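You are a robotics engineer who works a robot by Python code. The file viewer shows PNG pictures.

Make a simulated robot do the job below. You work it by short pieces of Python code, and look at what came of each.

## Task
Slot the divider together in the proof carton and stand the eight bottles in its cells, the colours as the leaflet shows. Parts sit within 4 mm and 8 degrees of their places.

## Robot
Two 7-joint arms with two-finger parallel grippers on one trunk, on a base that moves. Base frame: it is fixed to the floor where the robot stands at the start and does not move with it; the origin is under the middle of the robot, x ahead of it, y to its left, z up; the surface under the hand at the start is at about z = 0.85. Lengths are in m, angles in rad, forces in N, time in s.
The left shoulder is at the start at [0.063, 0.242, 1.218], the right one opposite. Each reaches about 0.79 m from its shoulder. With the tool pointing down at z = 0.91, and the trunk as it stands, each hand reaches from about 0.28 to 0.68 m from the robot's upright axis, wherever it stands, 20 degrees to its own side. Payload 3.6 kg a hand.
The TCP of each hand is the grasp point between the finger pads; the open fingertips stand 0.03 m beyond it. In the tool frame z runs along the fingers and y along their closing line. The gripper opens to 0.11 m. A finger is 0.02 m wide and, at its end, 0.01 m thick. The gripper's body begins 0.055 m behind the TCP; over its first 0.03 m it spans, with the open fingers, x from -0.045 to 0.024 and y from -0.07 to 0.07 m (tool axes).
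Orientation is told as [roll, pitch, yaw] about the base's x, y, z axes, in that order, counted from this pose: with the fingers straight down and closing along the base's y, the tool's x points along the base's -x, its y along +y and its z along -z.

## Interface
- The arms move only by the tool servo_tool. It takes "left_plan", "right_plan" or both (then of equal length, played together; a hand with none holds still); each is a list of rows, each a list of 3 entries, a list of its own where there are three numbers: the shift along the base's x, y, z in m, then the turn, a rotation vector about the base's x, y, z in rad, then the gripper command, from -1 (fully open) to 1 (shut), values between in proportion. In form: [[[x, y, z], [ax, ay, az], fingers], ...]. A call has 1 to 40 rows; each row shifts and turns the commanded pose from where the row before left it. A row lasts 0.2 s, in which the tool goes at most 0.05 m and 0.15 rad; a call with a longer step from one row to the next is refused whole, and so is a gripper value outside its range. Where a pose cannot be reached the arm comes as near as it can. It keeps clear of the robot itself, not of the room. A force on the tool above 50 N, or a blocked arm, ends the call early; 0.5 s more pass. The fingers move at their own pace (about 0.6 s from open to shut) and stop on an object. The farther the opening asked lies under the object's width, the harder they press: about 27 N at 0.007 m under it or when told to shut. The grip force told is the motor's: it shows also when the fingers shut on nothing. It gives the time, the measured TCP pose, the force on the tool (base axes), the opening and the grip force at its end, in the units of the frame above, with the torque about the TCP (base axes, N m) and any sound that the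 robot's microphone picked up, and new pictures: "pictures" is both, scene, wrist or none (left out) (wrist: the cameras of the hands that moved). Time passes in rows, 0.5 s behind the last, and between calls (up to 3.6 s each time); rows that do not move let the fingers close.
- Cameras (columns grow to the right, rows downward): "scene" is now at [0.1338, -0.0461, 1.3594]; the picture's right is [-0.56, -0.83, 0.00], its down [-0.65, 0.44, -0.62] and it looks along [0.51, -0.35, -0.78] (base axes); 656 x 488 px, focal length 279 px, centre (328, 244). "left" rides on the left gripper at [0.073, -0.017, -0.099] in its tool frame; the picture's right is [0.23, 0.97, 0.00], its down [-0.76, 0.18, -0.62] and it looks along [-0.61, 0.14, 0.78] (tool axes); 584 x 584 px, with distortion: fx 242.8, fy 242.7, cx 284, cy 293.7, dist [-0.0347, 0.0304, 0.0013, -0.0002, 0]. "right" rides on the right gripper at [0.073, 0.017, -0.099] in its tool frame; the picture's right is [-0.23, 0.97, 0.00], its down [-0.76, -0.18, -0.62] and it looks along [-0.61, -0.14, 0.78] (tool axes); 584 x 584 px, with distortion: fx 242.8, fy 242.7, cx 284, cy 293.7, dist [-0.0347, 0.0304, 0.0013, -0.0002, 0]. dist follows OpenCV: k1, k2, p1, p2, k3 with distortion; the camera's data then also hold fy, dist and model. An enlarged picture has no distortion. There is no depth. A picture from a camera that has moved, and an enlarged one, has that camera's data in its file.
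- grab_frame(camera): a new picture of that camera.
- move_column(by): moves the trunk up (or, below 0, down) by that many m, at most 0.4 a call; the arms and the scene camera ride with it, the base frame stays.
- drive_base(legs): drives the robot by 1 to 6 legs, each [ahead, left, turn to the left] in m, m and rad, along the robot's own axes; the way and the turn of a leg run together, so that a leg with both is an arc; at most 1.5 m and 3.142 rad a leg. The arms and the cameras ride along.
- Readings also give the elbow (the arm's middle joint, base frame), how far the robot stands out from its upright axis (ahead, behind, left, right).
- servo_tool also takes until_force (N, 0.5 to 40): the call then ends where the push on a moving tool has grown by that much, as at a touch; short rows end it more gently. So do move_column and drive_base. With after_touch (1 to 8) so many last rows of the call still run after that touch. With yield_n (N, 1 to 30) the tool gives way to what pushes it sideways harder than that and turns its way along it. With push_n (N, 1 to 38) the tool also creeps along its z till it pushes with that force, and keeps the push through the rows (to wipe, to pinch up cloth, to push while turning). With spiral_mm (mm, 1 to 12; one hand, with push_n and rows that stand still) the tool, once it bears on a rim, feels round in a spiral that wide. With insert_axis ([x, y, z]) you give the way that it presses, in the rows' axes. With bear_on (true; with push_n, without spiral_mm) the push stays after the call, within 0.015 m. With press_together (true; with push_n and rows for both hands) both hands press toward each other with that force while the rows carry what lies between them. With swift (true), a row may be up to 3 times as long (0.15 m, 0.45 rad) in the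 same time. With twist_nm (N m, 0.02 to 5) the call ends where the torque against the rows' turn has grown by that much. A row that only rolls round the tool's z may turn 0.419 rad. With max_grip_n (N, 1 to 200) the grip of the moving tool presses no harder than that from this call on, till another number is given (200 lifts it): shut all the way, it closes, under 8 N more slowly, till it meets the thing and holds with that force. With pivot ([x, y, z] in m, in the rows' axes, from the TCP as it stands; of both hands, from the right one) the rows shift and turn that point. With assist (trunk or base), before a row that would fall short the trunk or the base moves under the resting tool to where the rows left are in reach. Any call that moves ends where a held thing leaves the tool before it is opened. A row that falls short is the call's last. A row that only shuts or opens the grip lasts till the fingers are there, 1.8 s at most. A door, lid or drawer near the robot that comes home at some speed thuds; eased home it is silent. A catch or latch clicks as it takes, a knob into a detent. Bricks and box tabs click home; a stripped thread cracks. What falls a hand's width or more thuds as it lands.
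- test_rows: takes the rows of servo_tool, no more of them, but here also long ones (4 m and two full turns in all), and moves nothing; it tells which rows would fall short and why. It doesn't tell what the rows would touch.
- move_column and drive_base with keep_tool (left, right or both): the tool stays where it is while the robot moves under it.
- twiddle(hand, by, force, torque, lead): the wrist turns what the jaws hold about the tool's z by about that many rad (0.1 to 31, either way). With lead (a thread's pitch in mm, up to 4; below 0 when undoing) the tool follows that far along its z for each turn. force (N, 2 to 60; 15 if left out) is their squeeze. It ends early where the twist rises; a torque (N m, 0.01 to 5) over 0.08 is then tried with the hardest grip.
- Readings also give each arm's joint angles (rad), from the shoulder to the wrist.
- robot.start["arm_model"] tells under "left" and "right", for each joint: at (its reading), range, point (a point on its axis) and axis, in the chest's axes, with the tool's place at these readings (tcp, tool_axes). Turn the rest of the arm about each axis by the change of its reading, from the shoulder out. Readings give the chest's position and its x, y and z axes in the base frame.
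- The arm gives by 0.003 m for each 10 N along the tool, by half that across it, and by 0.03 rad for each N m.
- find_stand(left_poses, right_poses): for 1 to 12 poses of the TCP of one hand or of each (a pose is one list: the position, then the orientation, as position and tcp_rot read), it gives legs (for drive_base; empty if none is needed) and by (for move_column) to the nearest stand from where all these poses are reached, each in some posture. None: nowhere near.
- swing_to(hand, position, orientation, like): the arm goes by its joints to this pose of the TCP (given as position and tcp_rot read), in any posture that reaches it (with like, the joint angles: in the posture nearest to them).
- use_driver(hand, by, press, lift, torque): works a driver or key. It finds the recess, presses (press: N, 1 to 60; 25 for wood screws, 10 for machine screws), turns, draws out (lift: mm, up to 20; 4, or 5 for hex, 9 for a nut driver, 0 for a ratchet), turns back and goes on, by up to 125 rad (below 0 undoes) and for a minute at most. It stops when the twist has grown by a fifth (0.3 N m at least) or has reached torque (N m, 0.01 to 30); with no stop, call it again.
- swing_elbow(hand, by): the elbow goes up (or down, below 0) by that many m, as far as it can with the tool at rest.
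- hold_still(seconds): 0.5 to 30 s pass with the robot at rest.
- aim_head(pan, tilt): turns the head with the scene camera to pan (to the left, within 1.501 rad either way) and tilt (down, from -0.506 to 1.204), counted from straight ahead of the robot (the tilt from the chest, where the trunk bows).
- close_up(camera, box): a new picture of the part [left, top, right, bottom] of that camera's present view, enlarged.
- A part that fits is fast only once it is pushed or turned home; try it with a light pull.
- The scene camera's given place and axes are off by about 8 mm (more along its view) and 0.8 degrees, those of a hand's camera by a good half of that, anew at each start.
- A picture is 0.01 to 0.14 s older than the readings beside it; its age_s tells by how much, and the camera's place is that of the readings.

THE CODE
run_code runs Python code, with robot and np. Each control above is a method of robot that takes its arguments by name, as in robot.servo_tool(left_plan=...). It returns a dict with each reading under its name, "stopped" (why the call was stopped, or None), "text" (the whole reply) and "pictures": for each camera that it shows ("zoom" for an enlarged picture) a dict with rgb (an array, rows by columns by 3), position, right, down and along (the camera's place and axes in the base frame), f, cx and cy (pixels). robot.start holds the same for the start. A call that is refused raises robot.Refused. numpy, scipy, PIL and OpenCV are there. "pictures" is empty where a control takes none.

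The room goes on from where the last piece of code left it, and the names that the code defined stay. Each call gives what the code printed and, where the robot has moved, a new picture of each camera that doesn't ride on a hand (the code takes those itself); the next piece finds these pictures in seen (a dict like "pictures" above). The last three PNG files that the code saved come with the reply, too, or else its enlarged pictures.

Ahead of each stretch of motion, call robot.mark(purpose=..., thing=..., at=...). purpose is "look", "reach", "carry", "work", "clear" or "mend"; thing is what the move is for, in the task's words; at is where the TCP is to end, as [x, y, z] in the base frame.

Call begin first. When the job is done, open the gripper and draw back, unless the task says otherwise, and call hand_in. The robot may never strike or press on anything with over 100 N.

Request:
begin()

```text
The code runs in /workdir/runs/start0.
t: 0.0
left_position: [0.3481, -0.0128, 1.1748]
left_tcp_rot: [0.001, 0.001, 0.003]
left_force: [0.0, -0.7, -0.5]
left_ft_torque: [0.0, -0.01, 0.0]
left_width: 0.11
left_finger_force: 0.1
left_joint angles: [2.285, 0.195, -1.688, 1.841, 2.665, -1.724, 2.098]
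left_elbow: [0.3228, 0.2759, 1.3899]
right_position: [0.3154, -0.4752, 1.2007]
right_tcp_rot: [-0.002, 0.0, -0.001]
right_force: [0.4, -0.1, -0.4]
right_ft_torque: [0.0, 0.01, 0.0]
right_width: 0.11
right_finger_force: 0.1
right_joint angles: [0.401, 2.381, -0.337, 1.955, 2.794, -1.611, 0.518]
right_elbow: [0.0288, -0.4645, 1.4379]
trunk travel left (down, up): [-0.333, 0.43]
robot x, y, heading: [0.0006, -0.0008, 0.0]
stands out: [0.41, 0.281, 0.329, 0.545]
chest position: [0.0426, -0.0004, 1.2209]
chest axes: [[0.9928, 0.0, -0.1198], [0.0, 1.0, 0.0002], [0.1198, -0.0002, 0.9928]]
head pan, tilt: [-0.595, 0.902]
at 0 s; pictures: scene
```

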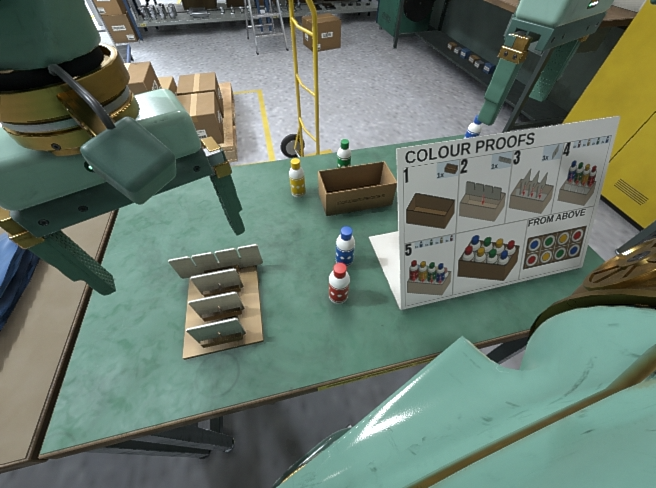

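```python
from PIL import Image
import cv2, json
def save(p,name):
    Image.fromarray(p['rgb']).save(name)
print(robot.start.keys())
print(robot.start['arm_model'])
s=robot.start['pictures']['scene']
print({k:v for k,v in s.items() if k!='rgb'})
r=robot.close_up(camera='scene',box=[390,110,630,310]); print(r['text']); save(r['pictures']['zoom'],'a.png')
print({k:v for k,v in r['pictures']['zoom'].items() if k!='rgb'}, r['pictures']['zoom']['rgb'].shape)
r=robot.close_up(camera='scene',box=[150,230,290,370]); save(r['pictures']['zoom'],'b.png')
r=robot.close_up(camera='scene',box=[270,120,420,240]); save(r['pictures']['zoom'],'c.png')
```

```text
dict_keys(['stopped', 'text', 't', 'left_position', 'left_tcp_rot', 'left_force', 'left_ft_torque', 'left_width', 'left_finger_force', 'left_joint angles', 'left_elbow', 'right_position', 'right_tcp_rot', 'right_force', 'right_ft_torque', 'right_width', 'right_finger_force', 'right_joint angles', 'right_elbow', 'trunk travel left (down, up)', 'robot x, y, heading', 'stands out', 'chest position', 'chest axes', 'head pan, tilt', 'pictures', 'arm_model'])
{'left': {'at': [2.28446, 0.19635, -1.68843, 1.8408, 2.66547, -1.72421, 2.09858], 'range': [[-1.15192, 2.96706], [-0.40143, 2.56563], [-2.56563, 2.56563], [0.03491, 2.51327], [-2.86234, 2.86234], [-2.86234, 2.86234], [-3.00197, 3.00197]], 'point': [[0.0195, 0.1739, 0.0002], [0.0195, 0.2419, 0.0002], [0.0889, 0.2602, 0.0603], [0.2573, 0.2744, 0.2017], [0.2815, 0.181, 0.2076], [0.2849, -0.013, 0.1813], [0.2915, -0.013, 0.1267]], 'axis': [[0.0, -1.0, 0.0002], [-0.6549, 0.0002, 0.7557], [-0.7412, -0.1952, -0.6423], [0.633, 0.115, -0.7655], [-0.0175, 0.9908, 0.1344], [-0.8031, 0.4355, 0.4067], [-0.12, 0.0002, 0.9928]], 'slides': [False, False, False, False, False, False, False], 'tcp':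 [0.3077, -0.013, -0.0073], 'tool_axes': [[-0.9928, -0.0009, -0.12], [-0.0009, 1.0, -0.0003], [0.12, -0.0002, -0.9928]]}, 'right': {'at': [0.4016, 2.38011, -0.33632, 1.95425, 2.7941, -1.61042, 0.51801], 'range': [[-1.15192, 2.96706], [-0.40143, 2.56563], [-2.56563, 2.56563], [0.03491, 2.51327], [-2.86234, 2.86234], [-2.86234, 2.86234], [-3.00197, 3.00197]], 'point': [[0.0195, -0.1734, 0.0003], [0.0195, -0.2415, 0.0003], [-0.007, -0.306, 0.0626], [-0.0409, -0.4637, 0.2128], [0.0535, -0.4816, 0.2232], [0.2482, -0.4744, 0.2035], [0.2548, -0.4745, 0.1489]], 'axis': [[0.0, -1.0, 0.0002], [-0.9203, -0.0001, -0.3913], [-0.2833, -0.6899, 0.6662], [0.0489, 0.6834, 0.7284], [0.9942, 0.0366, -0.101], [0.4857, -0.7531, -0.4437], [0.121, -0.0013, -0.9927]], 'slides': [False, False, False, False, False, False, False], 'tcp': [0.2712, -0.4746, 0.0149], 'tool_axes': [[-0.9927, 0.0004, -0.121], [0.0006, 1.0, -0.0012], [0.121, -0.0013, -0.9927]]}}
{'position': array([ 0.1338, -0.0461,  1.3594]), 'right': array([-5.600e-01, -8.285e-01,  1.000e-04]), 'down': array([-0.6503,  0.4395, -0.6196]), 'along': array([ 0.5133, -0.347 , -0.7849]), 'f': 278.7, 'cx': 328.0, 'cy': 244.0, 'age_s': 0.028}
2.44 times; it has an f, cx and cy of its own
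{'position': array([ 0.1338, -0.0461,  1.3594]), 'right': array([-5.600e-01, -8.285e-01,  1.000e-04]), 'down': array([-0.6503,  0.4395, -0.6196]), 'along': array([ 0.5133, -0.347 , -0.7849]), 'f': 680.0, 'cx': -116.1, 'cy': 327.0, 'age_s': 0.028} (488, 656, 3)
at 0 s; pictures: a.png, b.png, c.png
```

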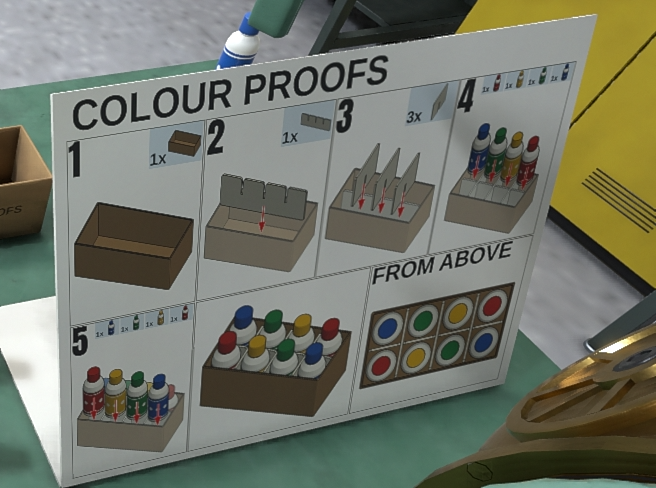

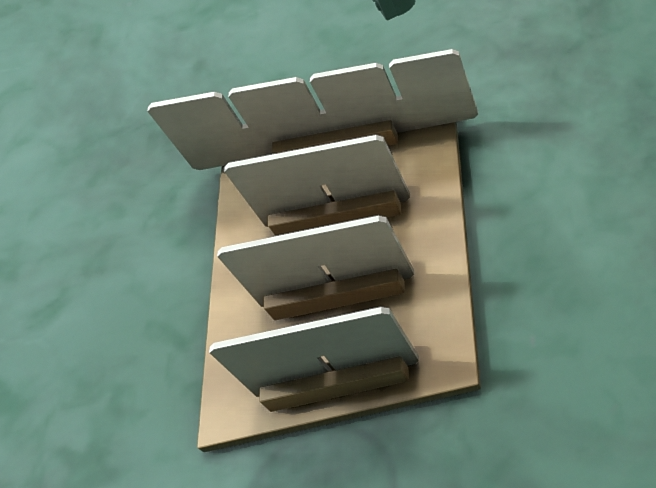

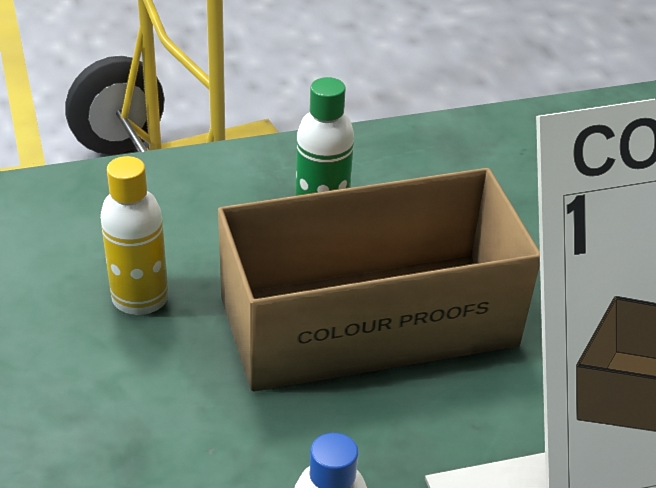

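```python
r=robot.grab_frame(camera='left'); L0=r['pictures']['left']; save(L0,'a.png')
print({k:v for k,v in L0.items() if k!='rgb'})
r=robot.grab_frame(camera='right'); R0=r['pictures']['right']; save(R0,'b.png')
print({k:v for k,v in R0.items() if k!='rgb'})
r=robot.close_up(camera='scene',box=[450,120,620,290]); save(r['pictures']['zoom'],'c.png')
```

```text
{'position': array([ 0.2748, -0.0305,  1.2739]), 'right': array([-2.281e-01,  9.736e-01,  2.000e-04]), 'down': array([0.7615, 0.1783, 0.6232]), 'along': array([ 0.6067,  0.1422, -0.7821]), 'f': 242.8, 'cx': 284.0, 'cy': 293.7, 'fy': 242.7, 'dist': array([-0.0347,  0.0304,  0.0013, -0.0002,  0.    ]), 'model': 'radial', 'age_s': 0.04}
{'position': array([ 0.2412, -0.4577,  1.2998]), 'right': array([ 2.270e-01,  9.738e-01, -7.000e-04]), 'down': array([ 0.7607, -0.177 ,  0.6245]), 'along': array([ 0.608 , -0.1422, -0.781 ]), 'f': 242.8, 'cx': 284.0, 'cy': 293.7, 'fy': 242.7, 'dist': array([-0.0347,  0.0304,  0.0013, -0.0002,  0.    ]), 'model': 'radial', 'age_s': 0.027}
at 0 s; pictures: a.png, b.png, c.png
```

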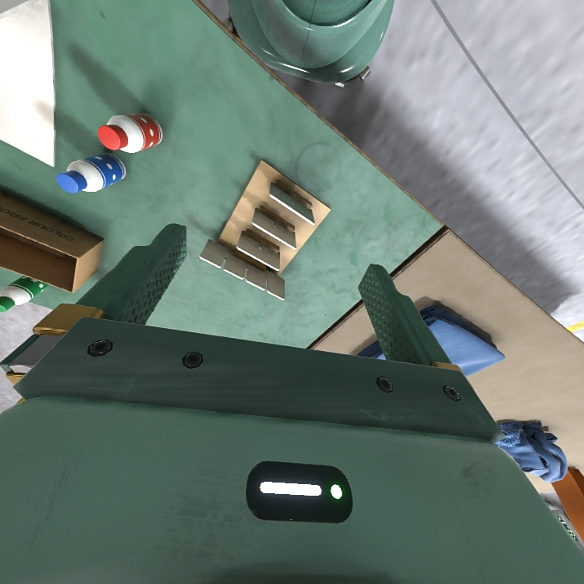

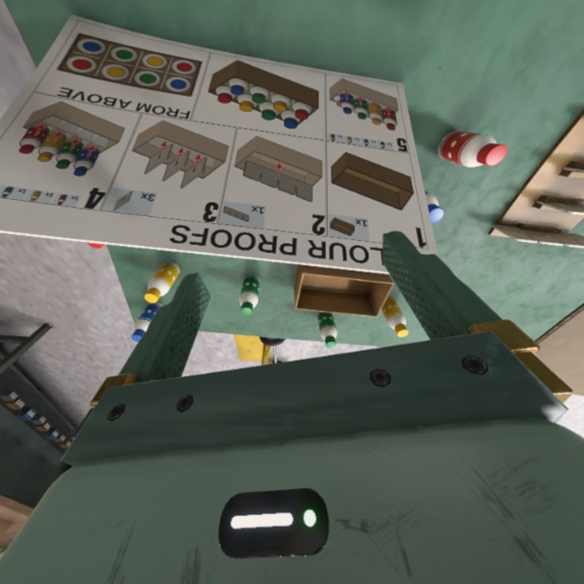

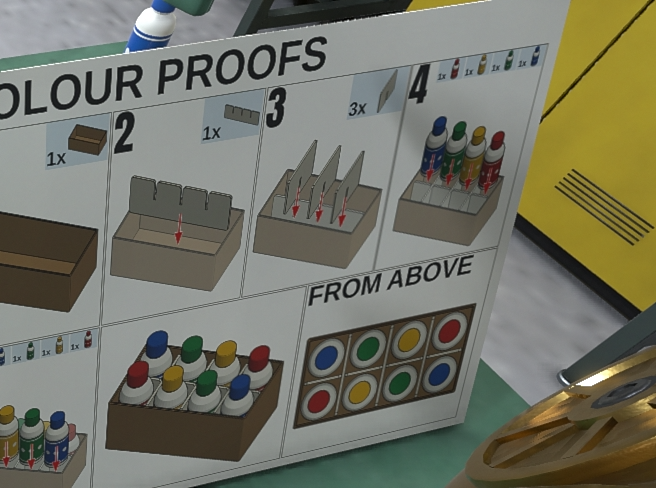

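```python
def ray(p,u,v):
    if 'dist' in p and p.get('dist') is not None:
        K=np.array([[p['f'],0,p['cx']],[0,p.get('fy',p['f']),p['cy']],[0,0,1.]])
        x,y=cv2.undistortPointsIter(np.array([[[u,v]]],float),K,np.array(p['dist'],float),None,None,(cv2.TERM_CRITERIA_COUNT|cv2.TERM_CRITERIA_EPS,50,1e-9))[0,0]
    else:
        x=(u-p['cx'])/p['f']; y=(v-p['cy'])/p.get('fy',p['f'])
    d=np.array(p['right'])*x+np.array(p['down'])*y+np.array(p['along'])
    return np.array(p['position']),d/np.linalg.norm(d)
def onz(p,u,v,z):
    o,d=ray(p,u,v); return o+d*(z-o[2])/d[2]
def proj(p,X):
    X=np.atleast_2d(X)-np.array(p['position'])
    c=np.stack([X@p['right'],X@p['down'],X@p['along']],1)
    if p.get('dist') is not None:
        K=np.array([[p['f'],0,p['cx']],[0,p.get('fy',p['f']),p['cy']],[0,0,1.]])
        return cv2.projectPoints(c.reshape(-1,1,3),np.zeros(3),np.zeros(3),K,np.array(p['dist'],float))[0].reshape(-1,2)
    return np.stack([p['cx']+p['f']*c[:,0]/c[:,2],p['cy']+p.get('fy',p['f'])*c[:,1]/c[:,2]],1)
def tri(*obs):
    A=np.zeros((3,3));b=np.zeros(3);rs=[]
    for p,u,v in obs:
        o,d=ray(p,u,v);M=np.eye(3)-np.outer(d,d);A+=M;b+=M@o;rs.append((o,M))
    X=np.linalg.solve(A,b)
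    return X,[round(float(np.linalg.norm(M@(X-o))),4) for o,M in rs]
np.set_printoptions(precision=4,suppress=True)
S0=s
def zoom(cam,box,name=None):
    z=robot.close_up(camera=cam,box=box)['pictures']['zoom']
    if name: save(z,name)
    return z
for n,(u,v) in dict(tab_fl=(40,456),tab_f2=(400,368),tab_f3=(528,333),tab_bl=(120,205),tab_b=(300,160),tab_b2=(460,137),tab_r=(600,260),rack1=(183,358),rack2=(262,341),cart_fl=(326,215),cart_fr=(394,204),leaf_l=(402,308),leaf_r=(583,266),leaf_b=(369,237),red=(339,298),blue=(345,262),yel=(298,193)).items():
    print(n,onz(s,u,v,0.85))
ZL1=zoom('left',[180,150,340,310],'a.png')
ZR1=zoom('right',[270,230,430,370],'b.png')
ZR2=zoom('right',[70,210,280,370],'c.png')
print(ZL1['rgb'].shape)
```

```text
tab_fl [0.376  0.2959 0.85  ]
tab_f2 [ 0.1719 -0.2217  0.85  ]
tab_f3 [ 0.0839 -0.4614  0.85  ]
tab_bl [0.8795 0.107  0.85  ]
tab_b [ 0.7858 -0.3835  0.85  ]
tab_b2 [ 0.5973 -0.8919  0.85  ]
tab_r [ 0.09  -0.748  0.85 ]
rack1 [0.398  0.0833 0.85  ]
rack2 [ 0.3474 -0.045   0.85  ]
cart_fl [ 0.5474 -0.3196  0.85  ]
cart_fr [ 0.4808 -0.4899  0.85  ]
leaf_l [ 0.2521 -0.3022  0.85  ]
leaf_r [ 0.103  -0.7001  0.85  ]
leaf_b [ 0.4299 -0.3639  0.85  ]
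red [ 0.3394 -0.2119  0.85  ]
blue [ 0.4037 -0.2741  0.85  ]
yel [ 0.6592 -0.3027  0.85  ]
(584, 584, 3)
at 0 s; pictures: a.png, b.png, c.png
```

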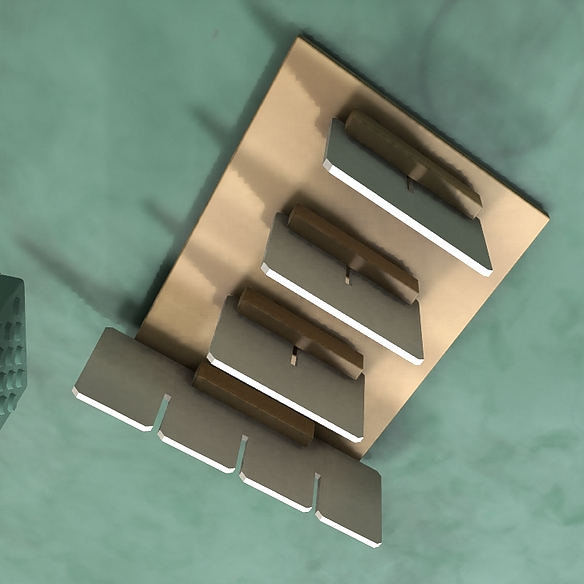

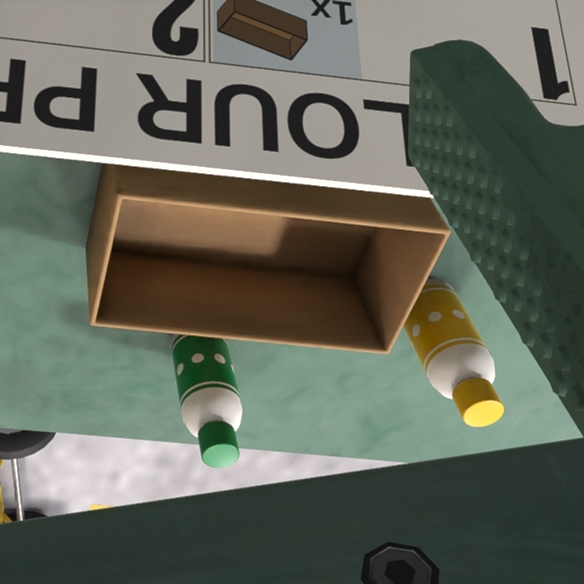

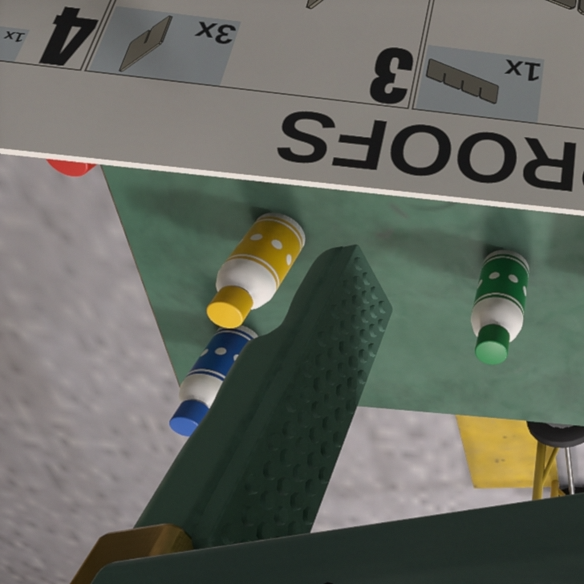

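```python
ZS_leaf=zoom('scene',[390,110,630,310]); ZS_rack=zoom('scene',[150,230,290,370]); ZS_cart=zoom('scene',[270,120,420,240])
print('leaf top L',tri((ZS_leaf,52,93),(R0,437,279)))
print('carton top FL',tri((ZS_cart,252,300),(ZR1,449,231),(L0,104,238)))
print('carton top BL',tri((ZS_cart,220,208),(ZR1,389,353),(L0,74,291)))
print('carton top BR',tri((ZS_cart,488,169),(ZR1,91,324)))
print('carton top FR',tri((ZS_cart,540,256),(ZR1,119,195)))
print('yel1 cap',tri((ZS_cart,126,166),(ZR1,483,412)))
print('grn1 cap',tri((ZS_cart,328,85),(ZR1,221,455)))
print('red1 cap',tri((S0,340,268),(R0,496,155),(L0,110,138)))
print('blue1 cap',tri((S0,346,231),(L0,66,183)))
print('long TL',tri((ZS_rack,152,103),(ZL1,378,546)))
print('long TR',tri((ZS_rack,456,51),(ZL1,76,397)))
print('c1 TL',tri((ZS_rack,228,166),(ZL1,359,440)),tri((ZS_rack,379,138),(ZL1,211,360)))
print('c2 TL',tri((ZS_rack,222,251),(ZL1,419,362)),tri((ZS_rack,381,219),(ZL1,266,272)))
print('c3 TL',tri((ZS_rack,214,347),(ZL1,488,273)),tri((ZS_rack,385,311),(ZL1,327,170)))
print('rack',tri((ZS_rack,198,446),(ZL1,549,218)),tri((ZS_rack,478,384),(ZL1,299,37)))
print('blue2 cap',tri((ZS_leaf,249,16),(ZR2,184,425)))
for n,(u,v) in dict(grn2=(491,352),yel2=(225,314),blue2=(184,425),red2=(70,163)).items(): print(n,onz(ZR2,u,v,0.945))
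print('table right',onz(ZR2,103,167,.85),onz(ZR2,175,385,.85),'back',onz(ZR2,360,406,.85),onz(ZR2,583,424,.85))
```

```text
leaf top L (array([ 0.3952, -0.3495,  1.115 ]), [0.0038, 0.0038])
carton top FL (array([ 0.5454, -0.3096,  0.9074]), [0.017, 0.0192, 0.0331])
carton top BL (array([ 0.6296, -0.3474,  0.9255]), [0.005, 0.0068, 0.0033])
carton top BR (array([ 0.5666, -0.5117,  0.9283]), [0.0058, 0.0058])
carton top FR (array([ 0.4854, -0.481 ,  0.9268]), [0.0056, 0.0056])
yel1 cap (array([ 0.6593, -0.3036,  0.9572]), [0.0044, 0.0044])
grn1 cap (array([ 0.6596, -0.4528,  0.9595]), [0.0048, 0.0048])
red1 cap (array([ 0.3491, -0.213 ,  0.9535]), [0.005, 0.0042, 0.0008])
blue1 cap (array([ 0.4156, -0.2804,  0.9434]), [0.0028, 0.0028])
long TL (array([0.5748, 0.0377, 0.9055]), [0.0014, 0.0014])
long TR (array([ 0.5301, -0.128 ,  0.8847]), [0.0011, 0.0011])
c1 TL (array([0.5158, 0.0149, 0.8966]), [0.0004, 0.0004]) (array([ 0.4888, -0.0629,  0.8937]), [0.0008, 0.0008])
c2 TL (array([0.4652, 0.0331, 0.8979]), [0.0004, 0.0004]) (array([ 0.4388, -0.0437,  0.8945]), [0.0007, 0.0007])
c3 TL (array([0.4141, 0.0512, 0.9012]), [0.0004, 0.0004]) (array([ 0.3893, -0.0253,  0.8935]), [0.0008, 0.0008])
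rack (array([0.4025, 0.0855, 0.8421]), [0.0003, 0.0003]) (array([ 0.3535, -0.0479,  0.8366]), [0.0006, 0.0006])
blue2 cap (array([ 0.5554, -0.8608,  0.9499]), [0.0036, 0.0036])
grn2 [ 0.5447 -0.6056  0.945 ]
yel2 [ 0.4695 -0.7724  0.945 ]
blue2 [ 0.5646 -0.8686  0.945 ]
red2 [ 0.347 -0.796  0.945]
table right [ 0.3836 -0.8651  0.85  ] [ 0.5985 -0.9526  0.85  ] back [ 0.6655 -0.7936  0.85  ] [ 0.7407 -0.5868  0.85  ]
at 0 s; pictures: 011_zoom.png, 012_zoom.png, 013_zoom.png
```

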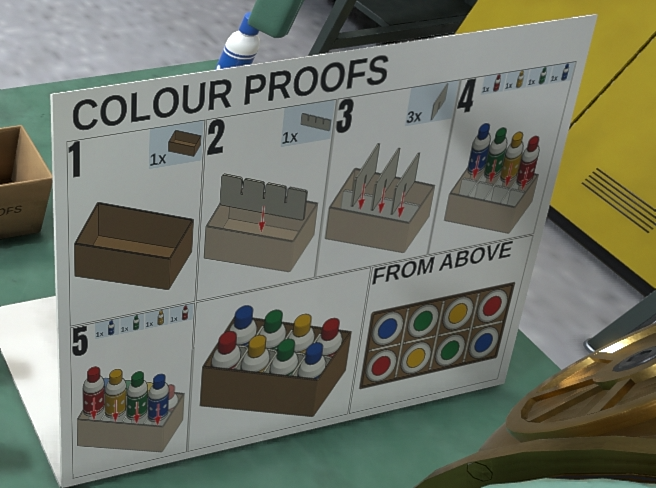

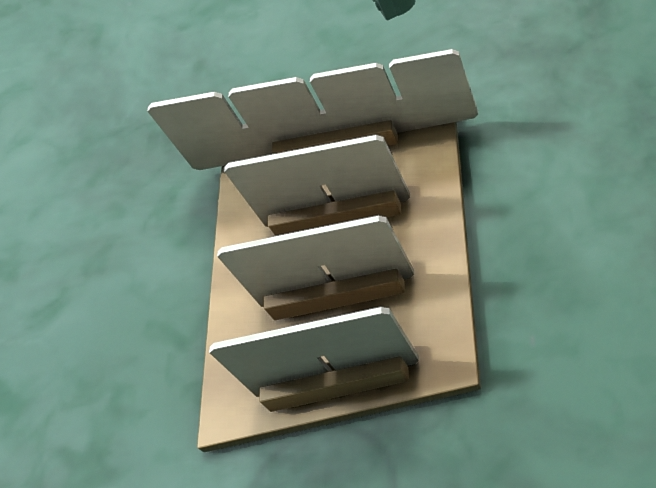

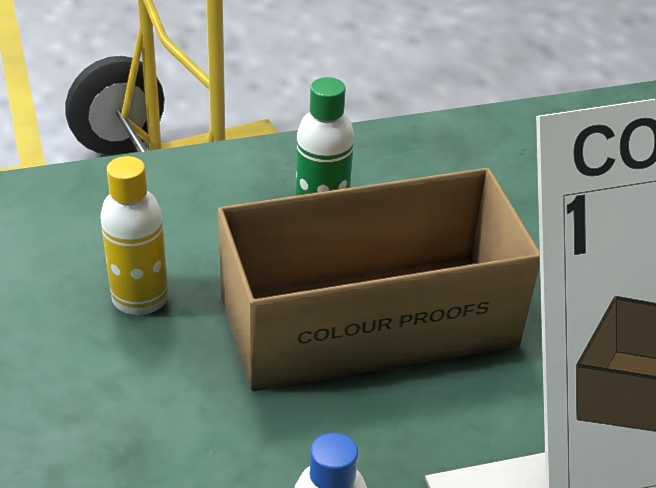

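```python
from scipy.spatial.transform import Rotation as Rot
th=np.radians(-21.0)
U=np.array([np.cos(th),np.sin(th),0]);V=np.array([-np.sin(th),np.cos(th),0]);Z=np.array([0,0,1.])
def T(u,v,z): return U*u+V*v+Z*z
def toT(X): X=np.array(X); return np.stack([X@U,X@V,X@Z],-1)
def P(u,v,z,yaw): return [float(x) for x in T(u,v,z)]+[0,0,float(th+np.radians(yaw))]
lp=[P(.531,.157,.91,-90),P(.37,.157,.91,-90),P(.668,-.186,.91,-90),P(.668,-.23,.91,0),P(.668,-.23,1.0,0),P(.779,-.185,.97,0),P(.779,-.185,1.08,0),P(.4,-.075,.97,0),P(.69,-.25,1.08,0)]
r=robot.find_stand(left_poses=lp);print(r)
rp=[P(.828,-.603,.97,0),P(.828,-.603,1.08,0),P(.606,-.613,.97,0),P(.646,-.12,1.08,0),P(.646,-.12,.97,0)]
r=robot.find_stand(right_poses=rp);print(r)
r=robot.find_stand(left_poses=lp,right_poses=rp);print(r)
for p in lp: print(np.round(p,2),robot.find_stand(left_poses=[p])['text'])
for p in rp: print(np.round(p,2),robot.find_stand(right_poses=[p])['text'])
r=robot.test_rows(left_plan=[[[0.204,-0.032,-0.2],[0,0,-1.93],0]]);print(r)
r=robot.test_rows(left_plan=[[[0.204,-0.032,-0.2],[0,0,1.2],0]]);print(r)
```

```text
{'stopped': None, 'text': 'legs: [[0.075, -0.15, 0.0], [0.0, 0.0, -1.571]]\nby: 0.2', 'legs': [[0.075, -0.15, 0.0], [0.0, 0.0, -1.571]], 'by': 0.2, 'pictures': {}}
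{'stopped': None, 'text': 'legs: [[0.0, -0.375, 0.0], [0.0, 0.0, 0.524]]\nby: 0.0', 'legs': [[0.0, -0.375, 0.0], [0.0, 0.0, 0.524]], 'by': 0.0, 'pictures': {}}
{'stopped': None, 'text': 'legs: None\nby: None', 'legs': None, 'by': None, 'pictures': {}}
[ 0.55 -0.04  0.91  0.    0.   -1.94] legs: [[0.075, -0.075, 0.0]]
by: 0.0
[ 0.4   0.01  0.91  0.    0.   -1.94] legs: []
by: 0.0
[ 0.56 -0.41  0.91  0.    0.   -1.94] legs: [[0.075, -0.225, 0.0], [0.0, 0.0, -0.524]]
by: 0.0
[ 0.54 -0.45  0.91  0.    0.   -0.37] legs: [[0.0, -0.375, 0.0], [0.0, 0.0, -0.524]]
by: 0.0
[ 0.54 -0.45  1.    0.    0.   -0.37] legs: [[0.0, -0.15, 0.0], [0.0, 0.0, -1.047]]
by: 0.0
[ 0.66 -0.45  0.97  0.    0.   -0.37] legs: [[0.075, -0.225, 0.0], [0.0, 0.0, -1.047]]
by: 0.0
[ 0.66 -0.45  1.08  0.    0.   -0.37] legs: [[0.075, -0.225, 0.0], [0.0, 0.0, -1.047]]
by: 0.0
[ 0.35 -0.21  0.97  0.    0.   -0.37] legs: [[0.0, -0.075, 0.0]]
by: 0.0
[ 0.55 -0.48  1.08  0.    0.   -0.37] legs: [[0.0, -0.375, 0.0], [0.0, 0.0, -0.524]]
by: 0.0
[ 0.56 -0.86  0.97  0.    0.   -0.37] legs: [[0.0, -0.375, 0.0], [0.0, 0.0, 0.524]]
by: 0.0
[ 0.56 -0.86  1.08  0.    0.   -0.37] legs: [[0.0, -0.375, 0.0], [0.0, 0.0, 0.524]]
by: 0.0
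[ 0.35 -0.79  0.97  0.    0.   -0.37] legs: [[0.075, -0.15, 0.0]]
by: 0.0
[ 0.56 -0.34  1.08  0.    0.   -0.37] legs: [[0.075, 0.0, 0.0]]
by: 0.0
[ 0.56 -0.34  0.97  0.    0.   -0.37] legs: []
by: -0.1
{'stopped': None, 'text': 'every row is in reach', 'every row is in reach': '', 'pictures': {}}
{'stopped': None, 'text': 'every row is in reach', 'every row is in reach': '', 'pictures': {}}
at 0 s; pictures: scene
```

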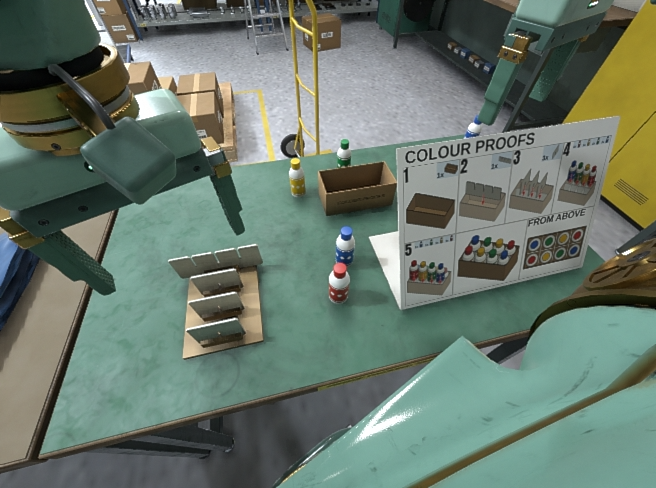

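```python
zoom('left',[170,0,450,200],'a.png'); zoom('scene',[0,330,330,488],'b.png'); zoom('right',[0,0,584,584],'c.png');
```

```text
at 0 s; pictures: a.png, b.png, c.png
```

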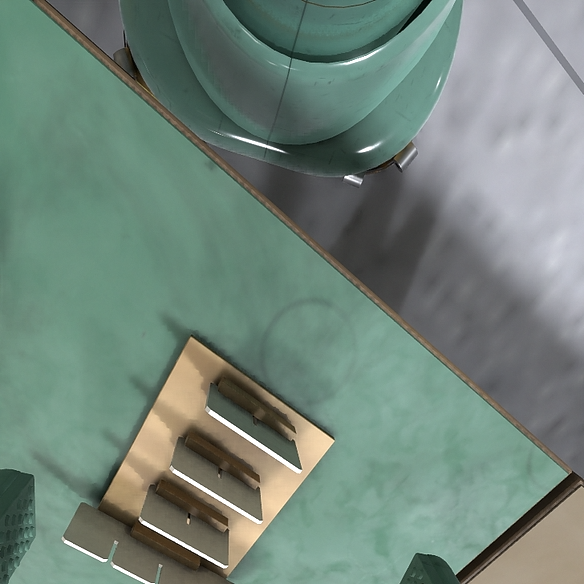

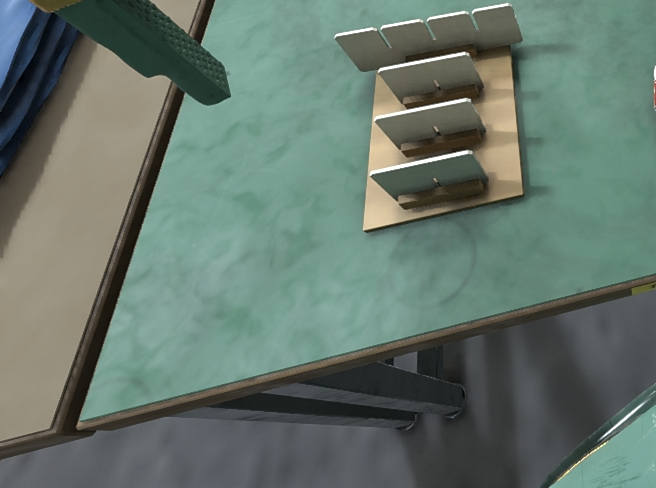

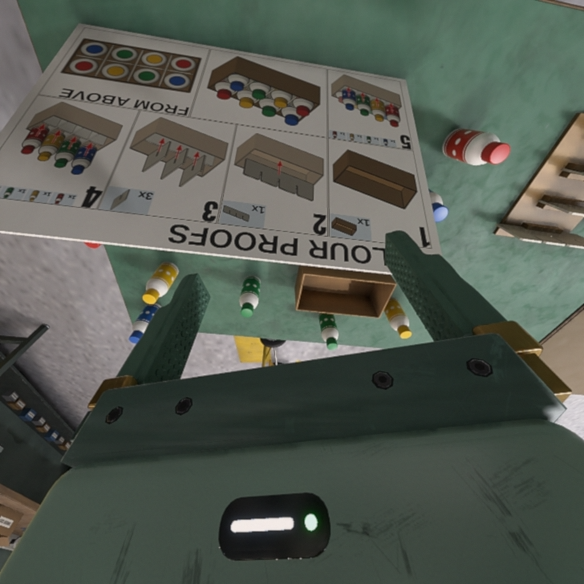

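```python
for u in [0.8,0.85,0.9,0.95,1.0,1.1]:
    for hand in ['left','right']:
        r=robot.find_stand(**{hand+'_poses':[P(u,-0.15,.97,0)]})
        if r['legs']:
            l=np.array(r['legs']); print(u,hand,r['legs'],r['by'],toT([l[0][0],l[0][1],0]))
        else: print(u,hand,r['text'])
AM=robot.start['arm_model']
def fk(hand,q):
    m=AM[hand]; pts=np.array(m['point']+[m['tcp']]); ax=np.array(m['axis']); R=np.array(m['tool_axes']).T
    for i in range(7):
        Ri=Rot.from_rotvec(ax[i]/np.linalg.norm(ax[i])*(q[i]-m['at'][i])).as_matrix()
        pts[i+1:]=(pts[i+1:]-pts[i])@Ri.T+pts[i]; ax[i+1:]=ax[i+1:]@Ri.T; R=Ri@R
    return pts,ax,R
st=robot.start
C=np.array(st['chest axes']).T; c0=np.array(st['chest position'])
for h in ['left','right']:
    pts,ax,R=fk(h,st[h+'_joint angles']); print(h);print(pts@C.T+c0);print(C@R)
```

```text
0.8 left [[0.075, -0.225, 0.0], [0.0, 0.0, -1.047]] 0.0 [ 0.1507 -0.1832  0.    ]
0.8 right [[0.15, 0.0, 0.0], [0.0, 0.0, 0.262]] 0.0 [0.14   0.0538 0.    ]
0.85 left [[0.075, -0.15, 0.0], [0.0, 0.0, -1.571]] 0.0 [ 0.1238 -0.1132  0.    ]
0.85 right [[0.15, 0.0, 0.0], [0.0, 0.0, 0.524]] 0.0 [0.14   0.0538 0.    ]
0.9 left [[0.975, -0.3, 0.0]] 0.0 [1.0178 0.0693 0.    ]
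0.9 right [[0.075, -0.225, 0.0], [0.0, 0.0, 1.047]] 0.0 [ 0.1507 -0.1832  0.    ]
0.95 left [[1.05, -0.375, 0.0]] 0.0 [1.1146 0.0262 0.    ]
0.95 right [[0.975, -0.3, 0.0]] -0.1 [1.0178 0.0693 0.    ]
1.0 left [[1.05, -0.375, 0.0]] 0.0 [1.1146 0.0262 0.    ]
1.0 right [[1.05, -0.225, 0.0]] 0.0 [1.0609 0.1662 0.    ]
1.1 left [[1.125, -0.375, 0.0]] 0.0 [1.1847 0.0531 0.    ]
1.1 right [[0.975, -0.3, 0.0]] 0.2 [1.0178 0.0693 0.    ]
left
[[ 0.062   0.1735  1.2188]
 [ 0.062   0.2415  1.2188]
 [ 0.1381  0.2597  1.2702]
 [ 0.3221  0.2735  1.3906]
 [ 0.3467  0.1801  1.3935]
 [ 0.3467 -0.0139  1.3668]
 [ 0.3467 -0.0139  1.3118]
 [ 0.3469 -0.0138  1.1768]]
[[-1.      0.0011  0.0012]
 [ 0.0012  1.      0.0004]
 [-0.0012  0.0004 -1.    ]]
right
[[ 0.062  -0.1738  1.2188]
 [ 0.062  -0.2419  1.2188]
 [ 0.0432 -0.3064  1.2839]
 [ 0.0276 -0.464   1.4372]
 [ 0.1225 -0.4819  1.436 ]
 [ 0.3134 -0.4747  1.3929]
 [ 0.3133 -0.4749  1.3379]
 [ 0.3133 -0.4751  1.2029]]
[[-1.      0.0003 -0.0008]
 [ 0.0003  1.     -0.0021]
 [ 0.0008 -0.002  -1.    ]]
at 0 s; pictures: scene
```

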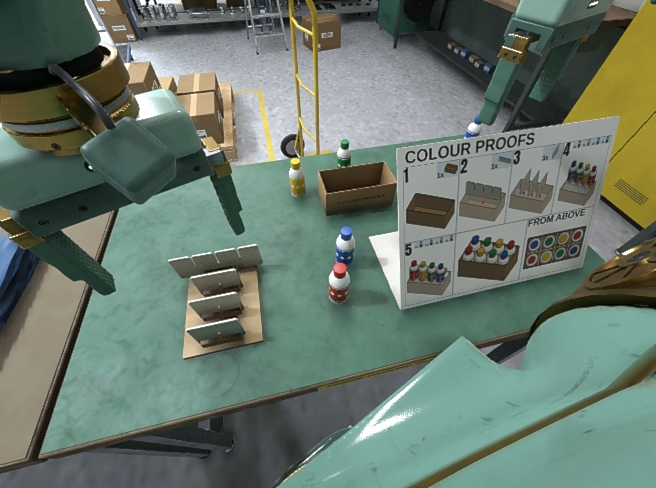

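```python
LOG=[]
def brief(r,hands=('left',)):
    print('t',r['t'],'stopped:',r['stopped'])
    for h in hands:
        print(h,'T',toT(r[h+'_position']),'rot',r[h+'_tcp_rot'],'F',r[h+'_force'],'M',r[h+'_ft_torque'],'w',r[h+'_width'],'gf',r[h+'_finger_force'])
        print('  q',r[h+'_joint angles'],'elbowT',toT(r[h+'_elbow']))
    print('  chest',r['chest position'],'base',r['robot x, y, heading'])
    for k in r:
        if k not in robot.start: print('  *',k,':',r[k])
ZL0_cart=zoom('left',[0,100,200,300]); ZR0_rack=zoom('right',[424,100,584,260])
robot.mark(purpose='reach',thing='long divider strip (trunk up to clear the leaflet)',at=[0.348,-0.013,1.275])
cur=robot.move_column(by=0.1); print(cur['text'])
L1=robot.grab_frame(camera='left')['pictures']['left']; R1=robot.grab_frame(camera='right')['pictures']['right']
save(L1,'a.png');save(R1,'b.png')
```

```text
t: 1.8
left_position: [0.3483, -0.0141, 1.2744]
left_tcp_rot: [0.001, 0.003, 0.001]
left_force: [0.7, 0.5, 0.7]
left_ft_torque: [0.0, 0.0, 0.02]
left_width: 0.11
left_finger_force: 0.1
left_joint angles: [2.309, 0.168, -1.831, 1.768, 2.705, -1.614, 1.918]
left_elbow: [0.2882, 0.2637, 1.5085]
right_position: [0.3153, -0.4753, 1.301]
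right_tcp_rot: [0.0, 0.0, -0.001]
right_force: [0.8, -0.1, 0.0]
right_ft_torque: [-0.02, -0.03, -0.03]
right_width: 0.11
right_finger_force: 0.1
right_joint angles: [0.239, 2.347, -0.257, 1.888, 2.789, -1.618, 0.539]
right_elbow: [0.0273, -0.4687, 1.5339]
trunk travel left (down, up): [-0.433, 0.33]
robot x, y, heading: [0.0006, -0.0008, 0.0]
stands out: [0.404, 0.281, 0.323, 0.547]
chest position: [0.0212, 0.0002, 1.3191]
chest axes: [[0.9984, 0.0, -0.0557], [0.0, 1.0, 0.0003], [0.0557, -0.0003, 0.9984]]
head pan, tilt: [-0.595, 0.902]
at 2 s; pictures: scene, a.png, b.png
```

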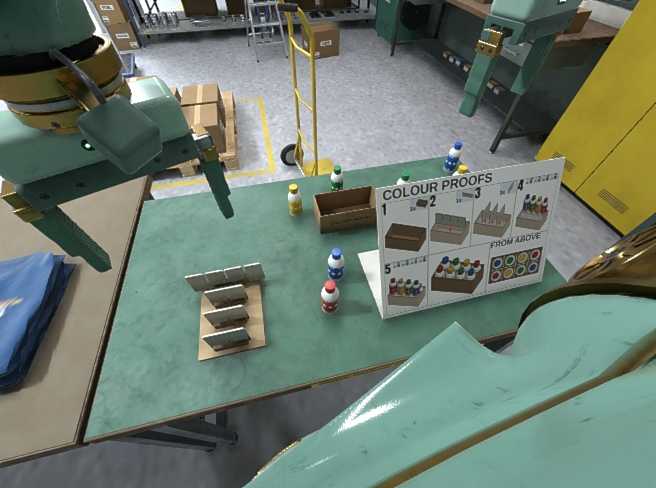

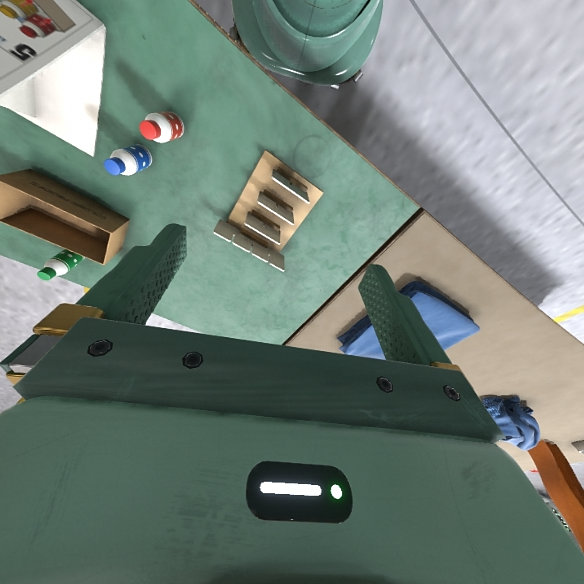

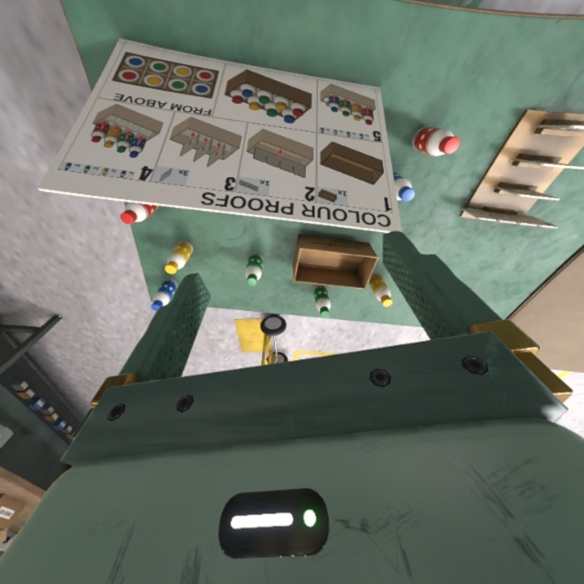

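```python
S1=seen['scene']
print('cabinet floor',toT(onz(S1,552,200,0)),toT(onz(S1,590,250,0)))
print('table right', toT(onz(R1,50,0,.85)),toT(onz(R1,150,290,.85)),'front',toT(onz(R1,450,5,.85)),toT(onz(R1,570,15,.85)),toT(onz(L1,420,208,.85)),toT(onz(L1,200,3,.85)))
print('leg foot',toT(onz(S1,232,440,0)))
ZL1_rack=zoom('left',[200,145,335,280],'a.png'); ZL1_cart=zoom('left',[0,150,140,290],'b.png')
ZR1_cart=zoom('right',[285,215,400,330]); ZR1_rack=zoom('right',[450,100,584,234]); ZR1_bot=zoom('right',[110,180,280,350],'c.png'); ZR1_b1=zoom('right',[380,115,475,210])
ZL1_b1=zoom('left',[95,95,195,195])
ZS1_rack=zoom('scene',[165,255,295,365]); ZS1_cart=zoom('scene',[280,150,420,245]); ZS1_bot=zoom('scene',[385,125,495,205]); ZS1_b1=zoom('scene',[280,240,390,322])
for v in [-0.3,-0.45,-0.6,-0.75]:
    r=robot.find_stand(left_poses=[P(0.8,v,.97,0)]); l=np.array(r['legs']); print(v,r['legs'],r['by'],toT([l[0][0],l[0][1],0]))
```

```text
cabinet floor [ 1.2668 -2.0266  0.    ] [ 0.7991 -1.9302  0.    ]
table right [ 0.3374 -0.685   0.85  ] [ 0.8617 -0.6639  0.85  ] front [ 0.2543 -0.1152  0.85  ] [0.2531 0.058  0.85  ] [0.25   0.4156 0.85  ] [ 0.247  -0.0849  0.85  ]
leg foot [0.2854 0.3771 0.    ]
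-0.3 [[0.0, -0.375, 0.0], [0.0, 0.0, -1.047]] -0.1 [ 0.1344 -0.3501  0.    ]
-0.45 [[0.0, -0.3, 0.0], [0.0, 0.0, -1.571]] -0.1 [ 0.1075 -0.2801  0.    ]
-0.6 [[0.075, -1.05, 0.0]] 0.0 [ 0.4463 -0.9534  0.    ]
-0.75 [[0.075, -1.05, 0.0]] 0.0 [ 0.4463 -0.9534  0.    ]
at 2 s; pictures: scene, a.png, b.png, c.png
```

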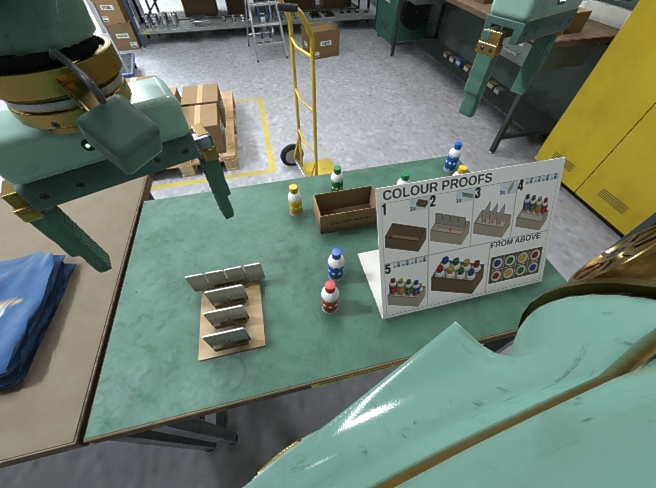

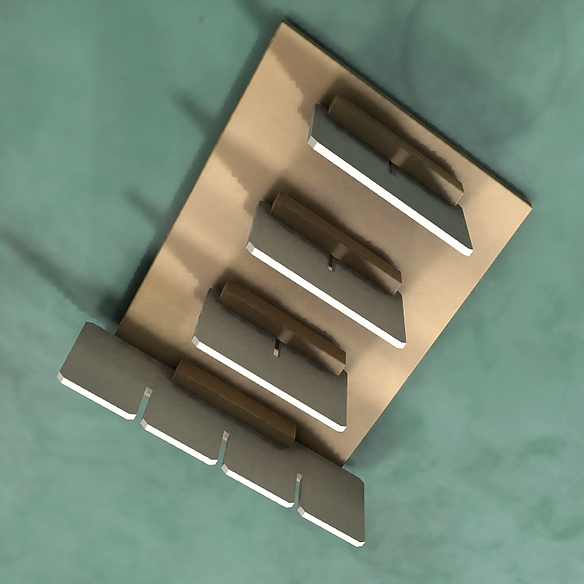

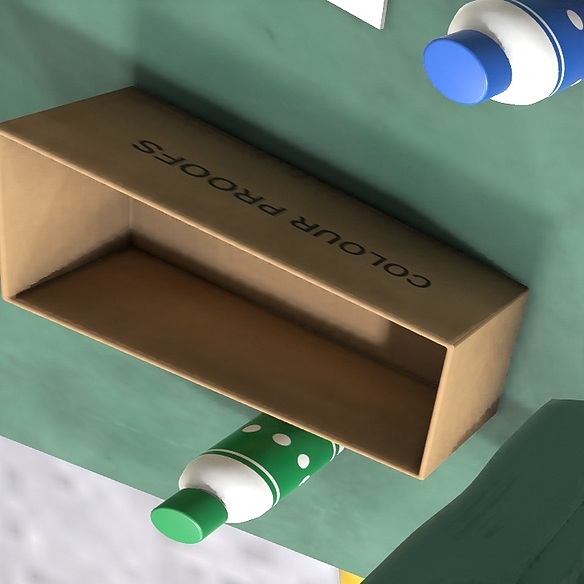

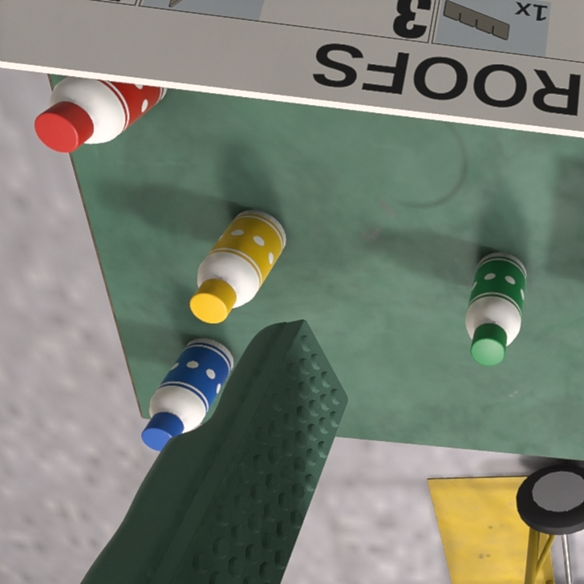

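```python
d=T(0.10,-0.29,0)
robot.mark(purpose='reach',thing='long divider strip',at=[float(x) for x in T(0.395,-0.475,1.274)])
cur=robot.drive_base(legs=[[float(d[0]),float(d[1]),0],[0,0,-0.89]]); brief(cur,('left','right'))
cur=robot.aim_head(pan=1.05,tilt=0.92); brief(cur)
S2=cur['pictures']['scene']
L2=robot.grab_frame(camera='left')['pictures']['left']; save(L2,'a.png')
```

```text
t 6.6 stopped: None
left T [ 0.394  -0.4674  1.2756] rot [0.001, 0.0, -0.876] F [-0.3, -0.7, -0.5] M [0.01, 0.0, -0.02] w 0.11 gf 0.2
  q [2.311, 0.168, -1.831, 1.766, 2.707, -1.616, 1.918] elbowT [ 0.4735 -0.1936  1.509 ]
right T [ 0.1391 -0.8537  1.3007] rot [0.0, -0.002, -0.877] F [0.1, 0.3, 0.7] M [-0.01, 0.01, -0.05] w 0.11 gf 0.1
  q [0.243, 2.349, -0.257, 1.888, 2.791, -1.618, 0.539] elbowT [-0.108  -0.7072  1.5361]
  chest [0.0008, -0.3165, 1.3207] base [-0.0141, -0.2987, -0.878]
t 8.7 stopped: None
left T [ 0.3937 -0.4655  1.2741] rot [-0.001, 0.0, -0.876] F [-0.2, 0.0, 0.6] M [0.0, -0.01, 0.03] w 0.11 gf 0.1
  q [2.311, 0.168, -1.829, 1.768, 2.705, -1.616, 1.918] elbowT [ 0.4735 -0.1936  1.509 ]
  chest [0.0013, -0.3164, 1.3207] base [-0.0141, -0.2987, -0.878]
at 9 s; pictures: scene, a.png
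```

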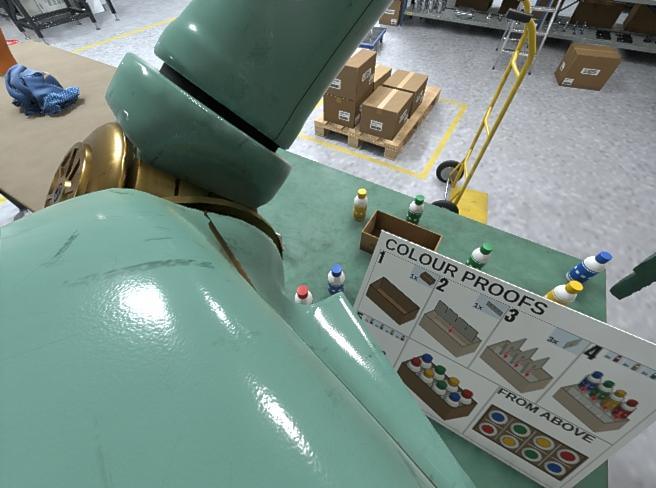

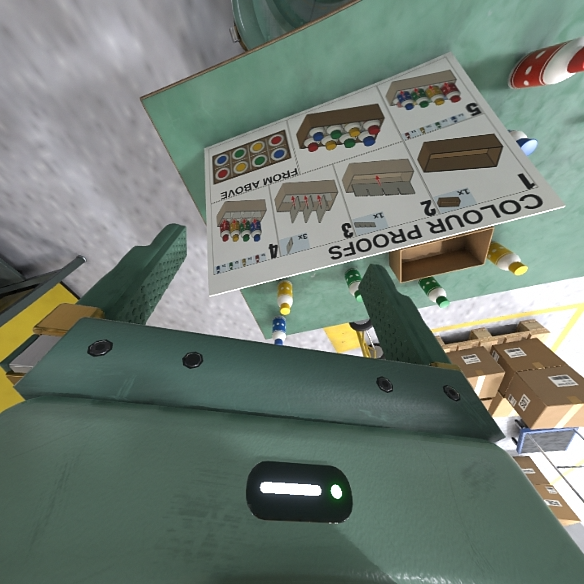

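```python
from scipy.interpolate import PchipInterpolator
R_DOWN=np.diag([-1.,1,-1])
def Rof(rpy): return Rot.from_euler('xyz',rpy)
def Ryaw(yawT): return Rot.from_euler('z',th+np.radians(yawT))
def yawT(R): return np.degrees(R.as_euler('xyz')[2]-th)
def g_of(w): return float(np.clip(1-2*w/0.11,-1,1))
CMD={h:dict(p=np.array(cur[h+'_position']),R=Rof(cur[h+'_tcp_rot']),g=-1.0) for h in ['left','right']}
CMD['left']['p']=T(0.3938,-0.4664,1.2748)
def plan(hand,wps,yaw=None,R=None,w=None,g=None,vmax=0.04,wmax=0.13,nmin=2,rs=(0,1),gs=(0,1),start=None):
    """wps: table-frame waypoints; smooth path with ease in and out"""
    c=start or CMD[hand]
    pts=np.array([c['p']]+[T(*x) for x in wps])
    R1=R if R is not None else (Ryaw(yaw) if yaw is not None else c['R'])
    rv=(R1*c['R'].inv()).as_rotvec()
    g1=g if g is not None else (g_of(w) if w is not None else c['g'])
    s=np.r_[0,np.cumsum(np.maximum(np.linalg.norm(np.diff(pts,axis=0),axis=1),1e-6))]; s/=s[-1]
    f=PchipInterpolator(s,pts,axis=0)
    ss=np.linspace(0,1,600); pp=f(ss); al=np.r_[0,np.cumsum(np.linalg.norm(np.diff(pp,axis=0),axis=1)+1e-12)]; al/=al[-1]
    for n in range(nmin,41):
        i=np.arange(n); v=np.minimum(np.minimum(i+0.7,n-i-0.3)/2.5,1.0); a=np.r_[0,np.cumsum(v)]/v.sum()
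        p=f(np.interp(a,al,ss)); ar=np.clip((a-rs[0])/(rs[1]-rs[0]),0,1); ag=np.clip((a-gs[0])/(gs[1]-gs[0]),0,1)
        if np.linalg.norm(np.diff(p,axis=0),axis=1).max()<=vmax and np.diff(ar).max()*np.linalg.norm(rv)<=wmax: break
    rows=[[[float(x) for x in p[k+1]-p[k]],[float(x) for x in rv*(ar[k+1]-ar[k])],float(c['g']+(g1-c['g'])*ag[k+1])] for k in range(n)]
    return rows,dict(p=pts[-1],R=R1,g=g1)
def run(hand,rows,end,check=True,**kw):
    global cur
    if check:
        t=robot.test_rows(**{hand+'_plan':rows})['text']
        if 'every row is in reach' not in t: raise RuntimeError(t)
    cur=robot.servo_tool(**{hand+'_plan':rows},**kw); LOG.append(cur)
    CMD[hand]=dict(end)
    brief(cur,(hand,))
    print('  err mm',np.round(1000*toT(np.array(cur[hand+'_position'])-end['p']),1),'mrad',np.round(1000*toT((Rof(cur[hand+'_tcp_rot'])*end['R'].inv()).as_rotvec()),1))
    if cur['stopped']:
        CMD[hand]['p']=np.array(cur[hand+'_position'])
        if (Rof(cur[hand+'_tcp_rot'])*end['R'].inv()).magnitude()>0.02: CMD[hand]['R']=Rof(cur[hand+'_tcp_rot'])
    return cur
def go(hand,wps,servo={},**kw):
    rows,end=plan(hand,wps,**kw); return run(hand,rows,end,**servo)
def mark(purpose,thing,at): robot.mark(purpose=purpose,thing=thing,at=[float(x) for x in T(*at)])
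def tag(p,hand):
    if hand in ('left','right'):
        p['tcp']=np.array(cur[hand+'_position']); p['rot']=np.array(cur[hand+'_tcp_rot']); p['cmd']=dict(CMD[hand]); p['w']=cur[hand+'_width']
    p['cam']=hand; p['t']=cur['t']; return p
def grab(cam,name=None):
    p=tag(robot.grab_frame(camera=cam)['pictures'][cam],cam)
    if name: save(p,name)
    return p
def zoom(cam,box,name=None):
    z=tag(robot.close_up(camera=cam,box=[int(b) for b in box])['pictures']['zoom'],cam)
    if name: save(z,name)
    return z
ZL2_cart=zoom('left',[380,190,540,350],'a.png'); ZS2_cart=zoom('scene',[345,180,455,262],'b.png')
r1,e1=plan('left',[(0.56,-0.33,1.26),(0.66,-0.15,1.13)],yaw=-75,w=0.04)
r2,e2=plan('left',[(0.63,0.02,1.10),(0.531,0.157,1.02)],yaw=-90,start=e1)
print(len(r1),len(r2),robot.test_rows(left_plan=r1+r2)['text'])
for tgt,y in [((0.531,0.157,0.91),-90),((0.37,0.157,0.91),-90),((0.37,0.157,1.03),-90),((0.668,-0.186,0.905),-90),((0.69,-0.23,0.905),0),((0.779,-0.185,0.97),0),((0.779,-0.185,1.08),0),((0.483,-0.112,0.97),-90),((0.483,-0.112,1.08),-90),((0.399,-0.075,0.97),-90)]:
    r3,e3=plan('left',[tgt],yaw=y,start=e2,vmax=0.15,wmax=0.5)
    print(tgt,y,robot.test_rows(left_plan=r1+r2+r3)['text'])
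```

```text
14 12 every row is in reach
(0.531, 0.157, 0.91) -90 every row is in reach
(0.37, 0.157, 0.91) -90 every row is in reach
(0.37, 0.157, 1.03) -90 every row is in reach
(0.668, -0.186, 0.905) -90 every row is in reach
(0.69, -0.23, 0.905) 0 every row is in reach
(0.779, -0.185, 0.97) 0 every row is in reach
(0.779, -0.185, 1.08) 0 every row is in reach
(0.483, -0.112, 0.97) -90 every row is in reach
(0.483, -0.112, 1.08) -90 every row is in reach
(0.399, -0.075, 0.97) -90 left hand would fall short: row 28 (row 28: joint 4 at its end (1 is at the shoulder); short by 0.062 m and 0.0 rad; the last pose is in reach with the trunk moved by 0.05 m; with assist the robot looks for a place from which the rows are in reach)
at 9 s; pictures: scene, a.png, b.png
```

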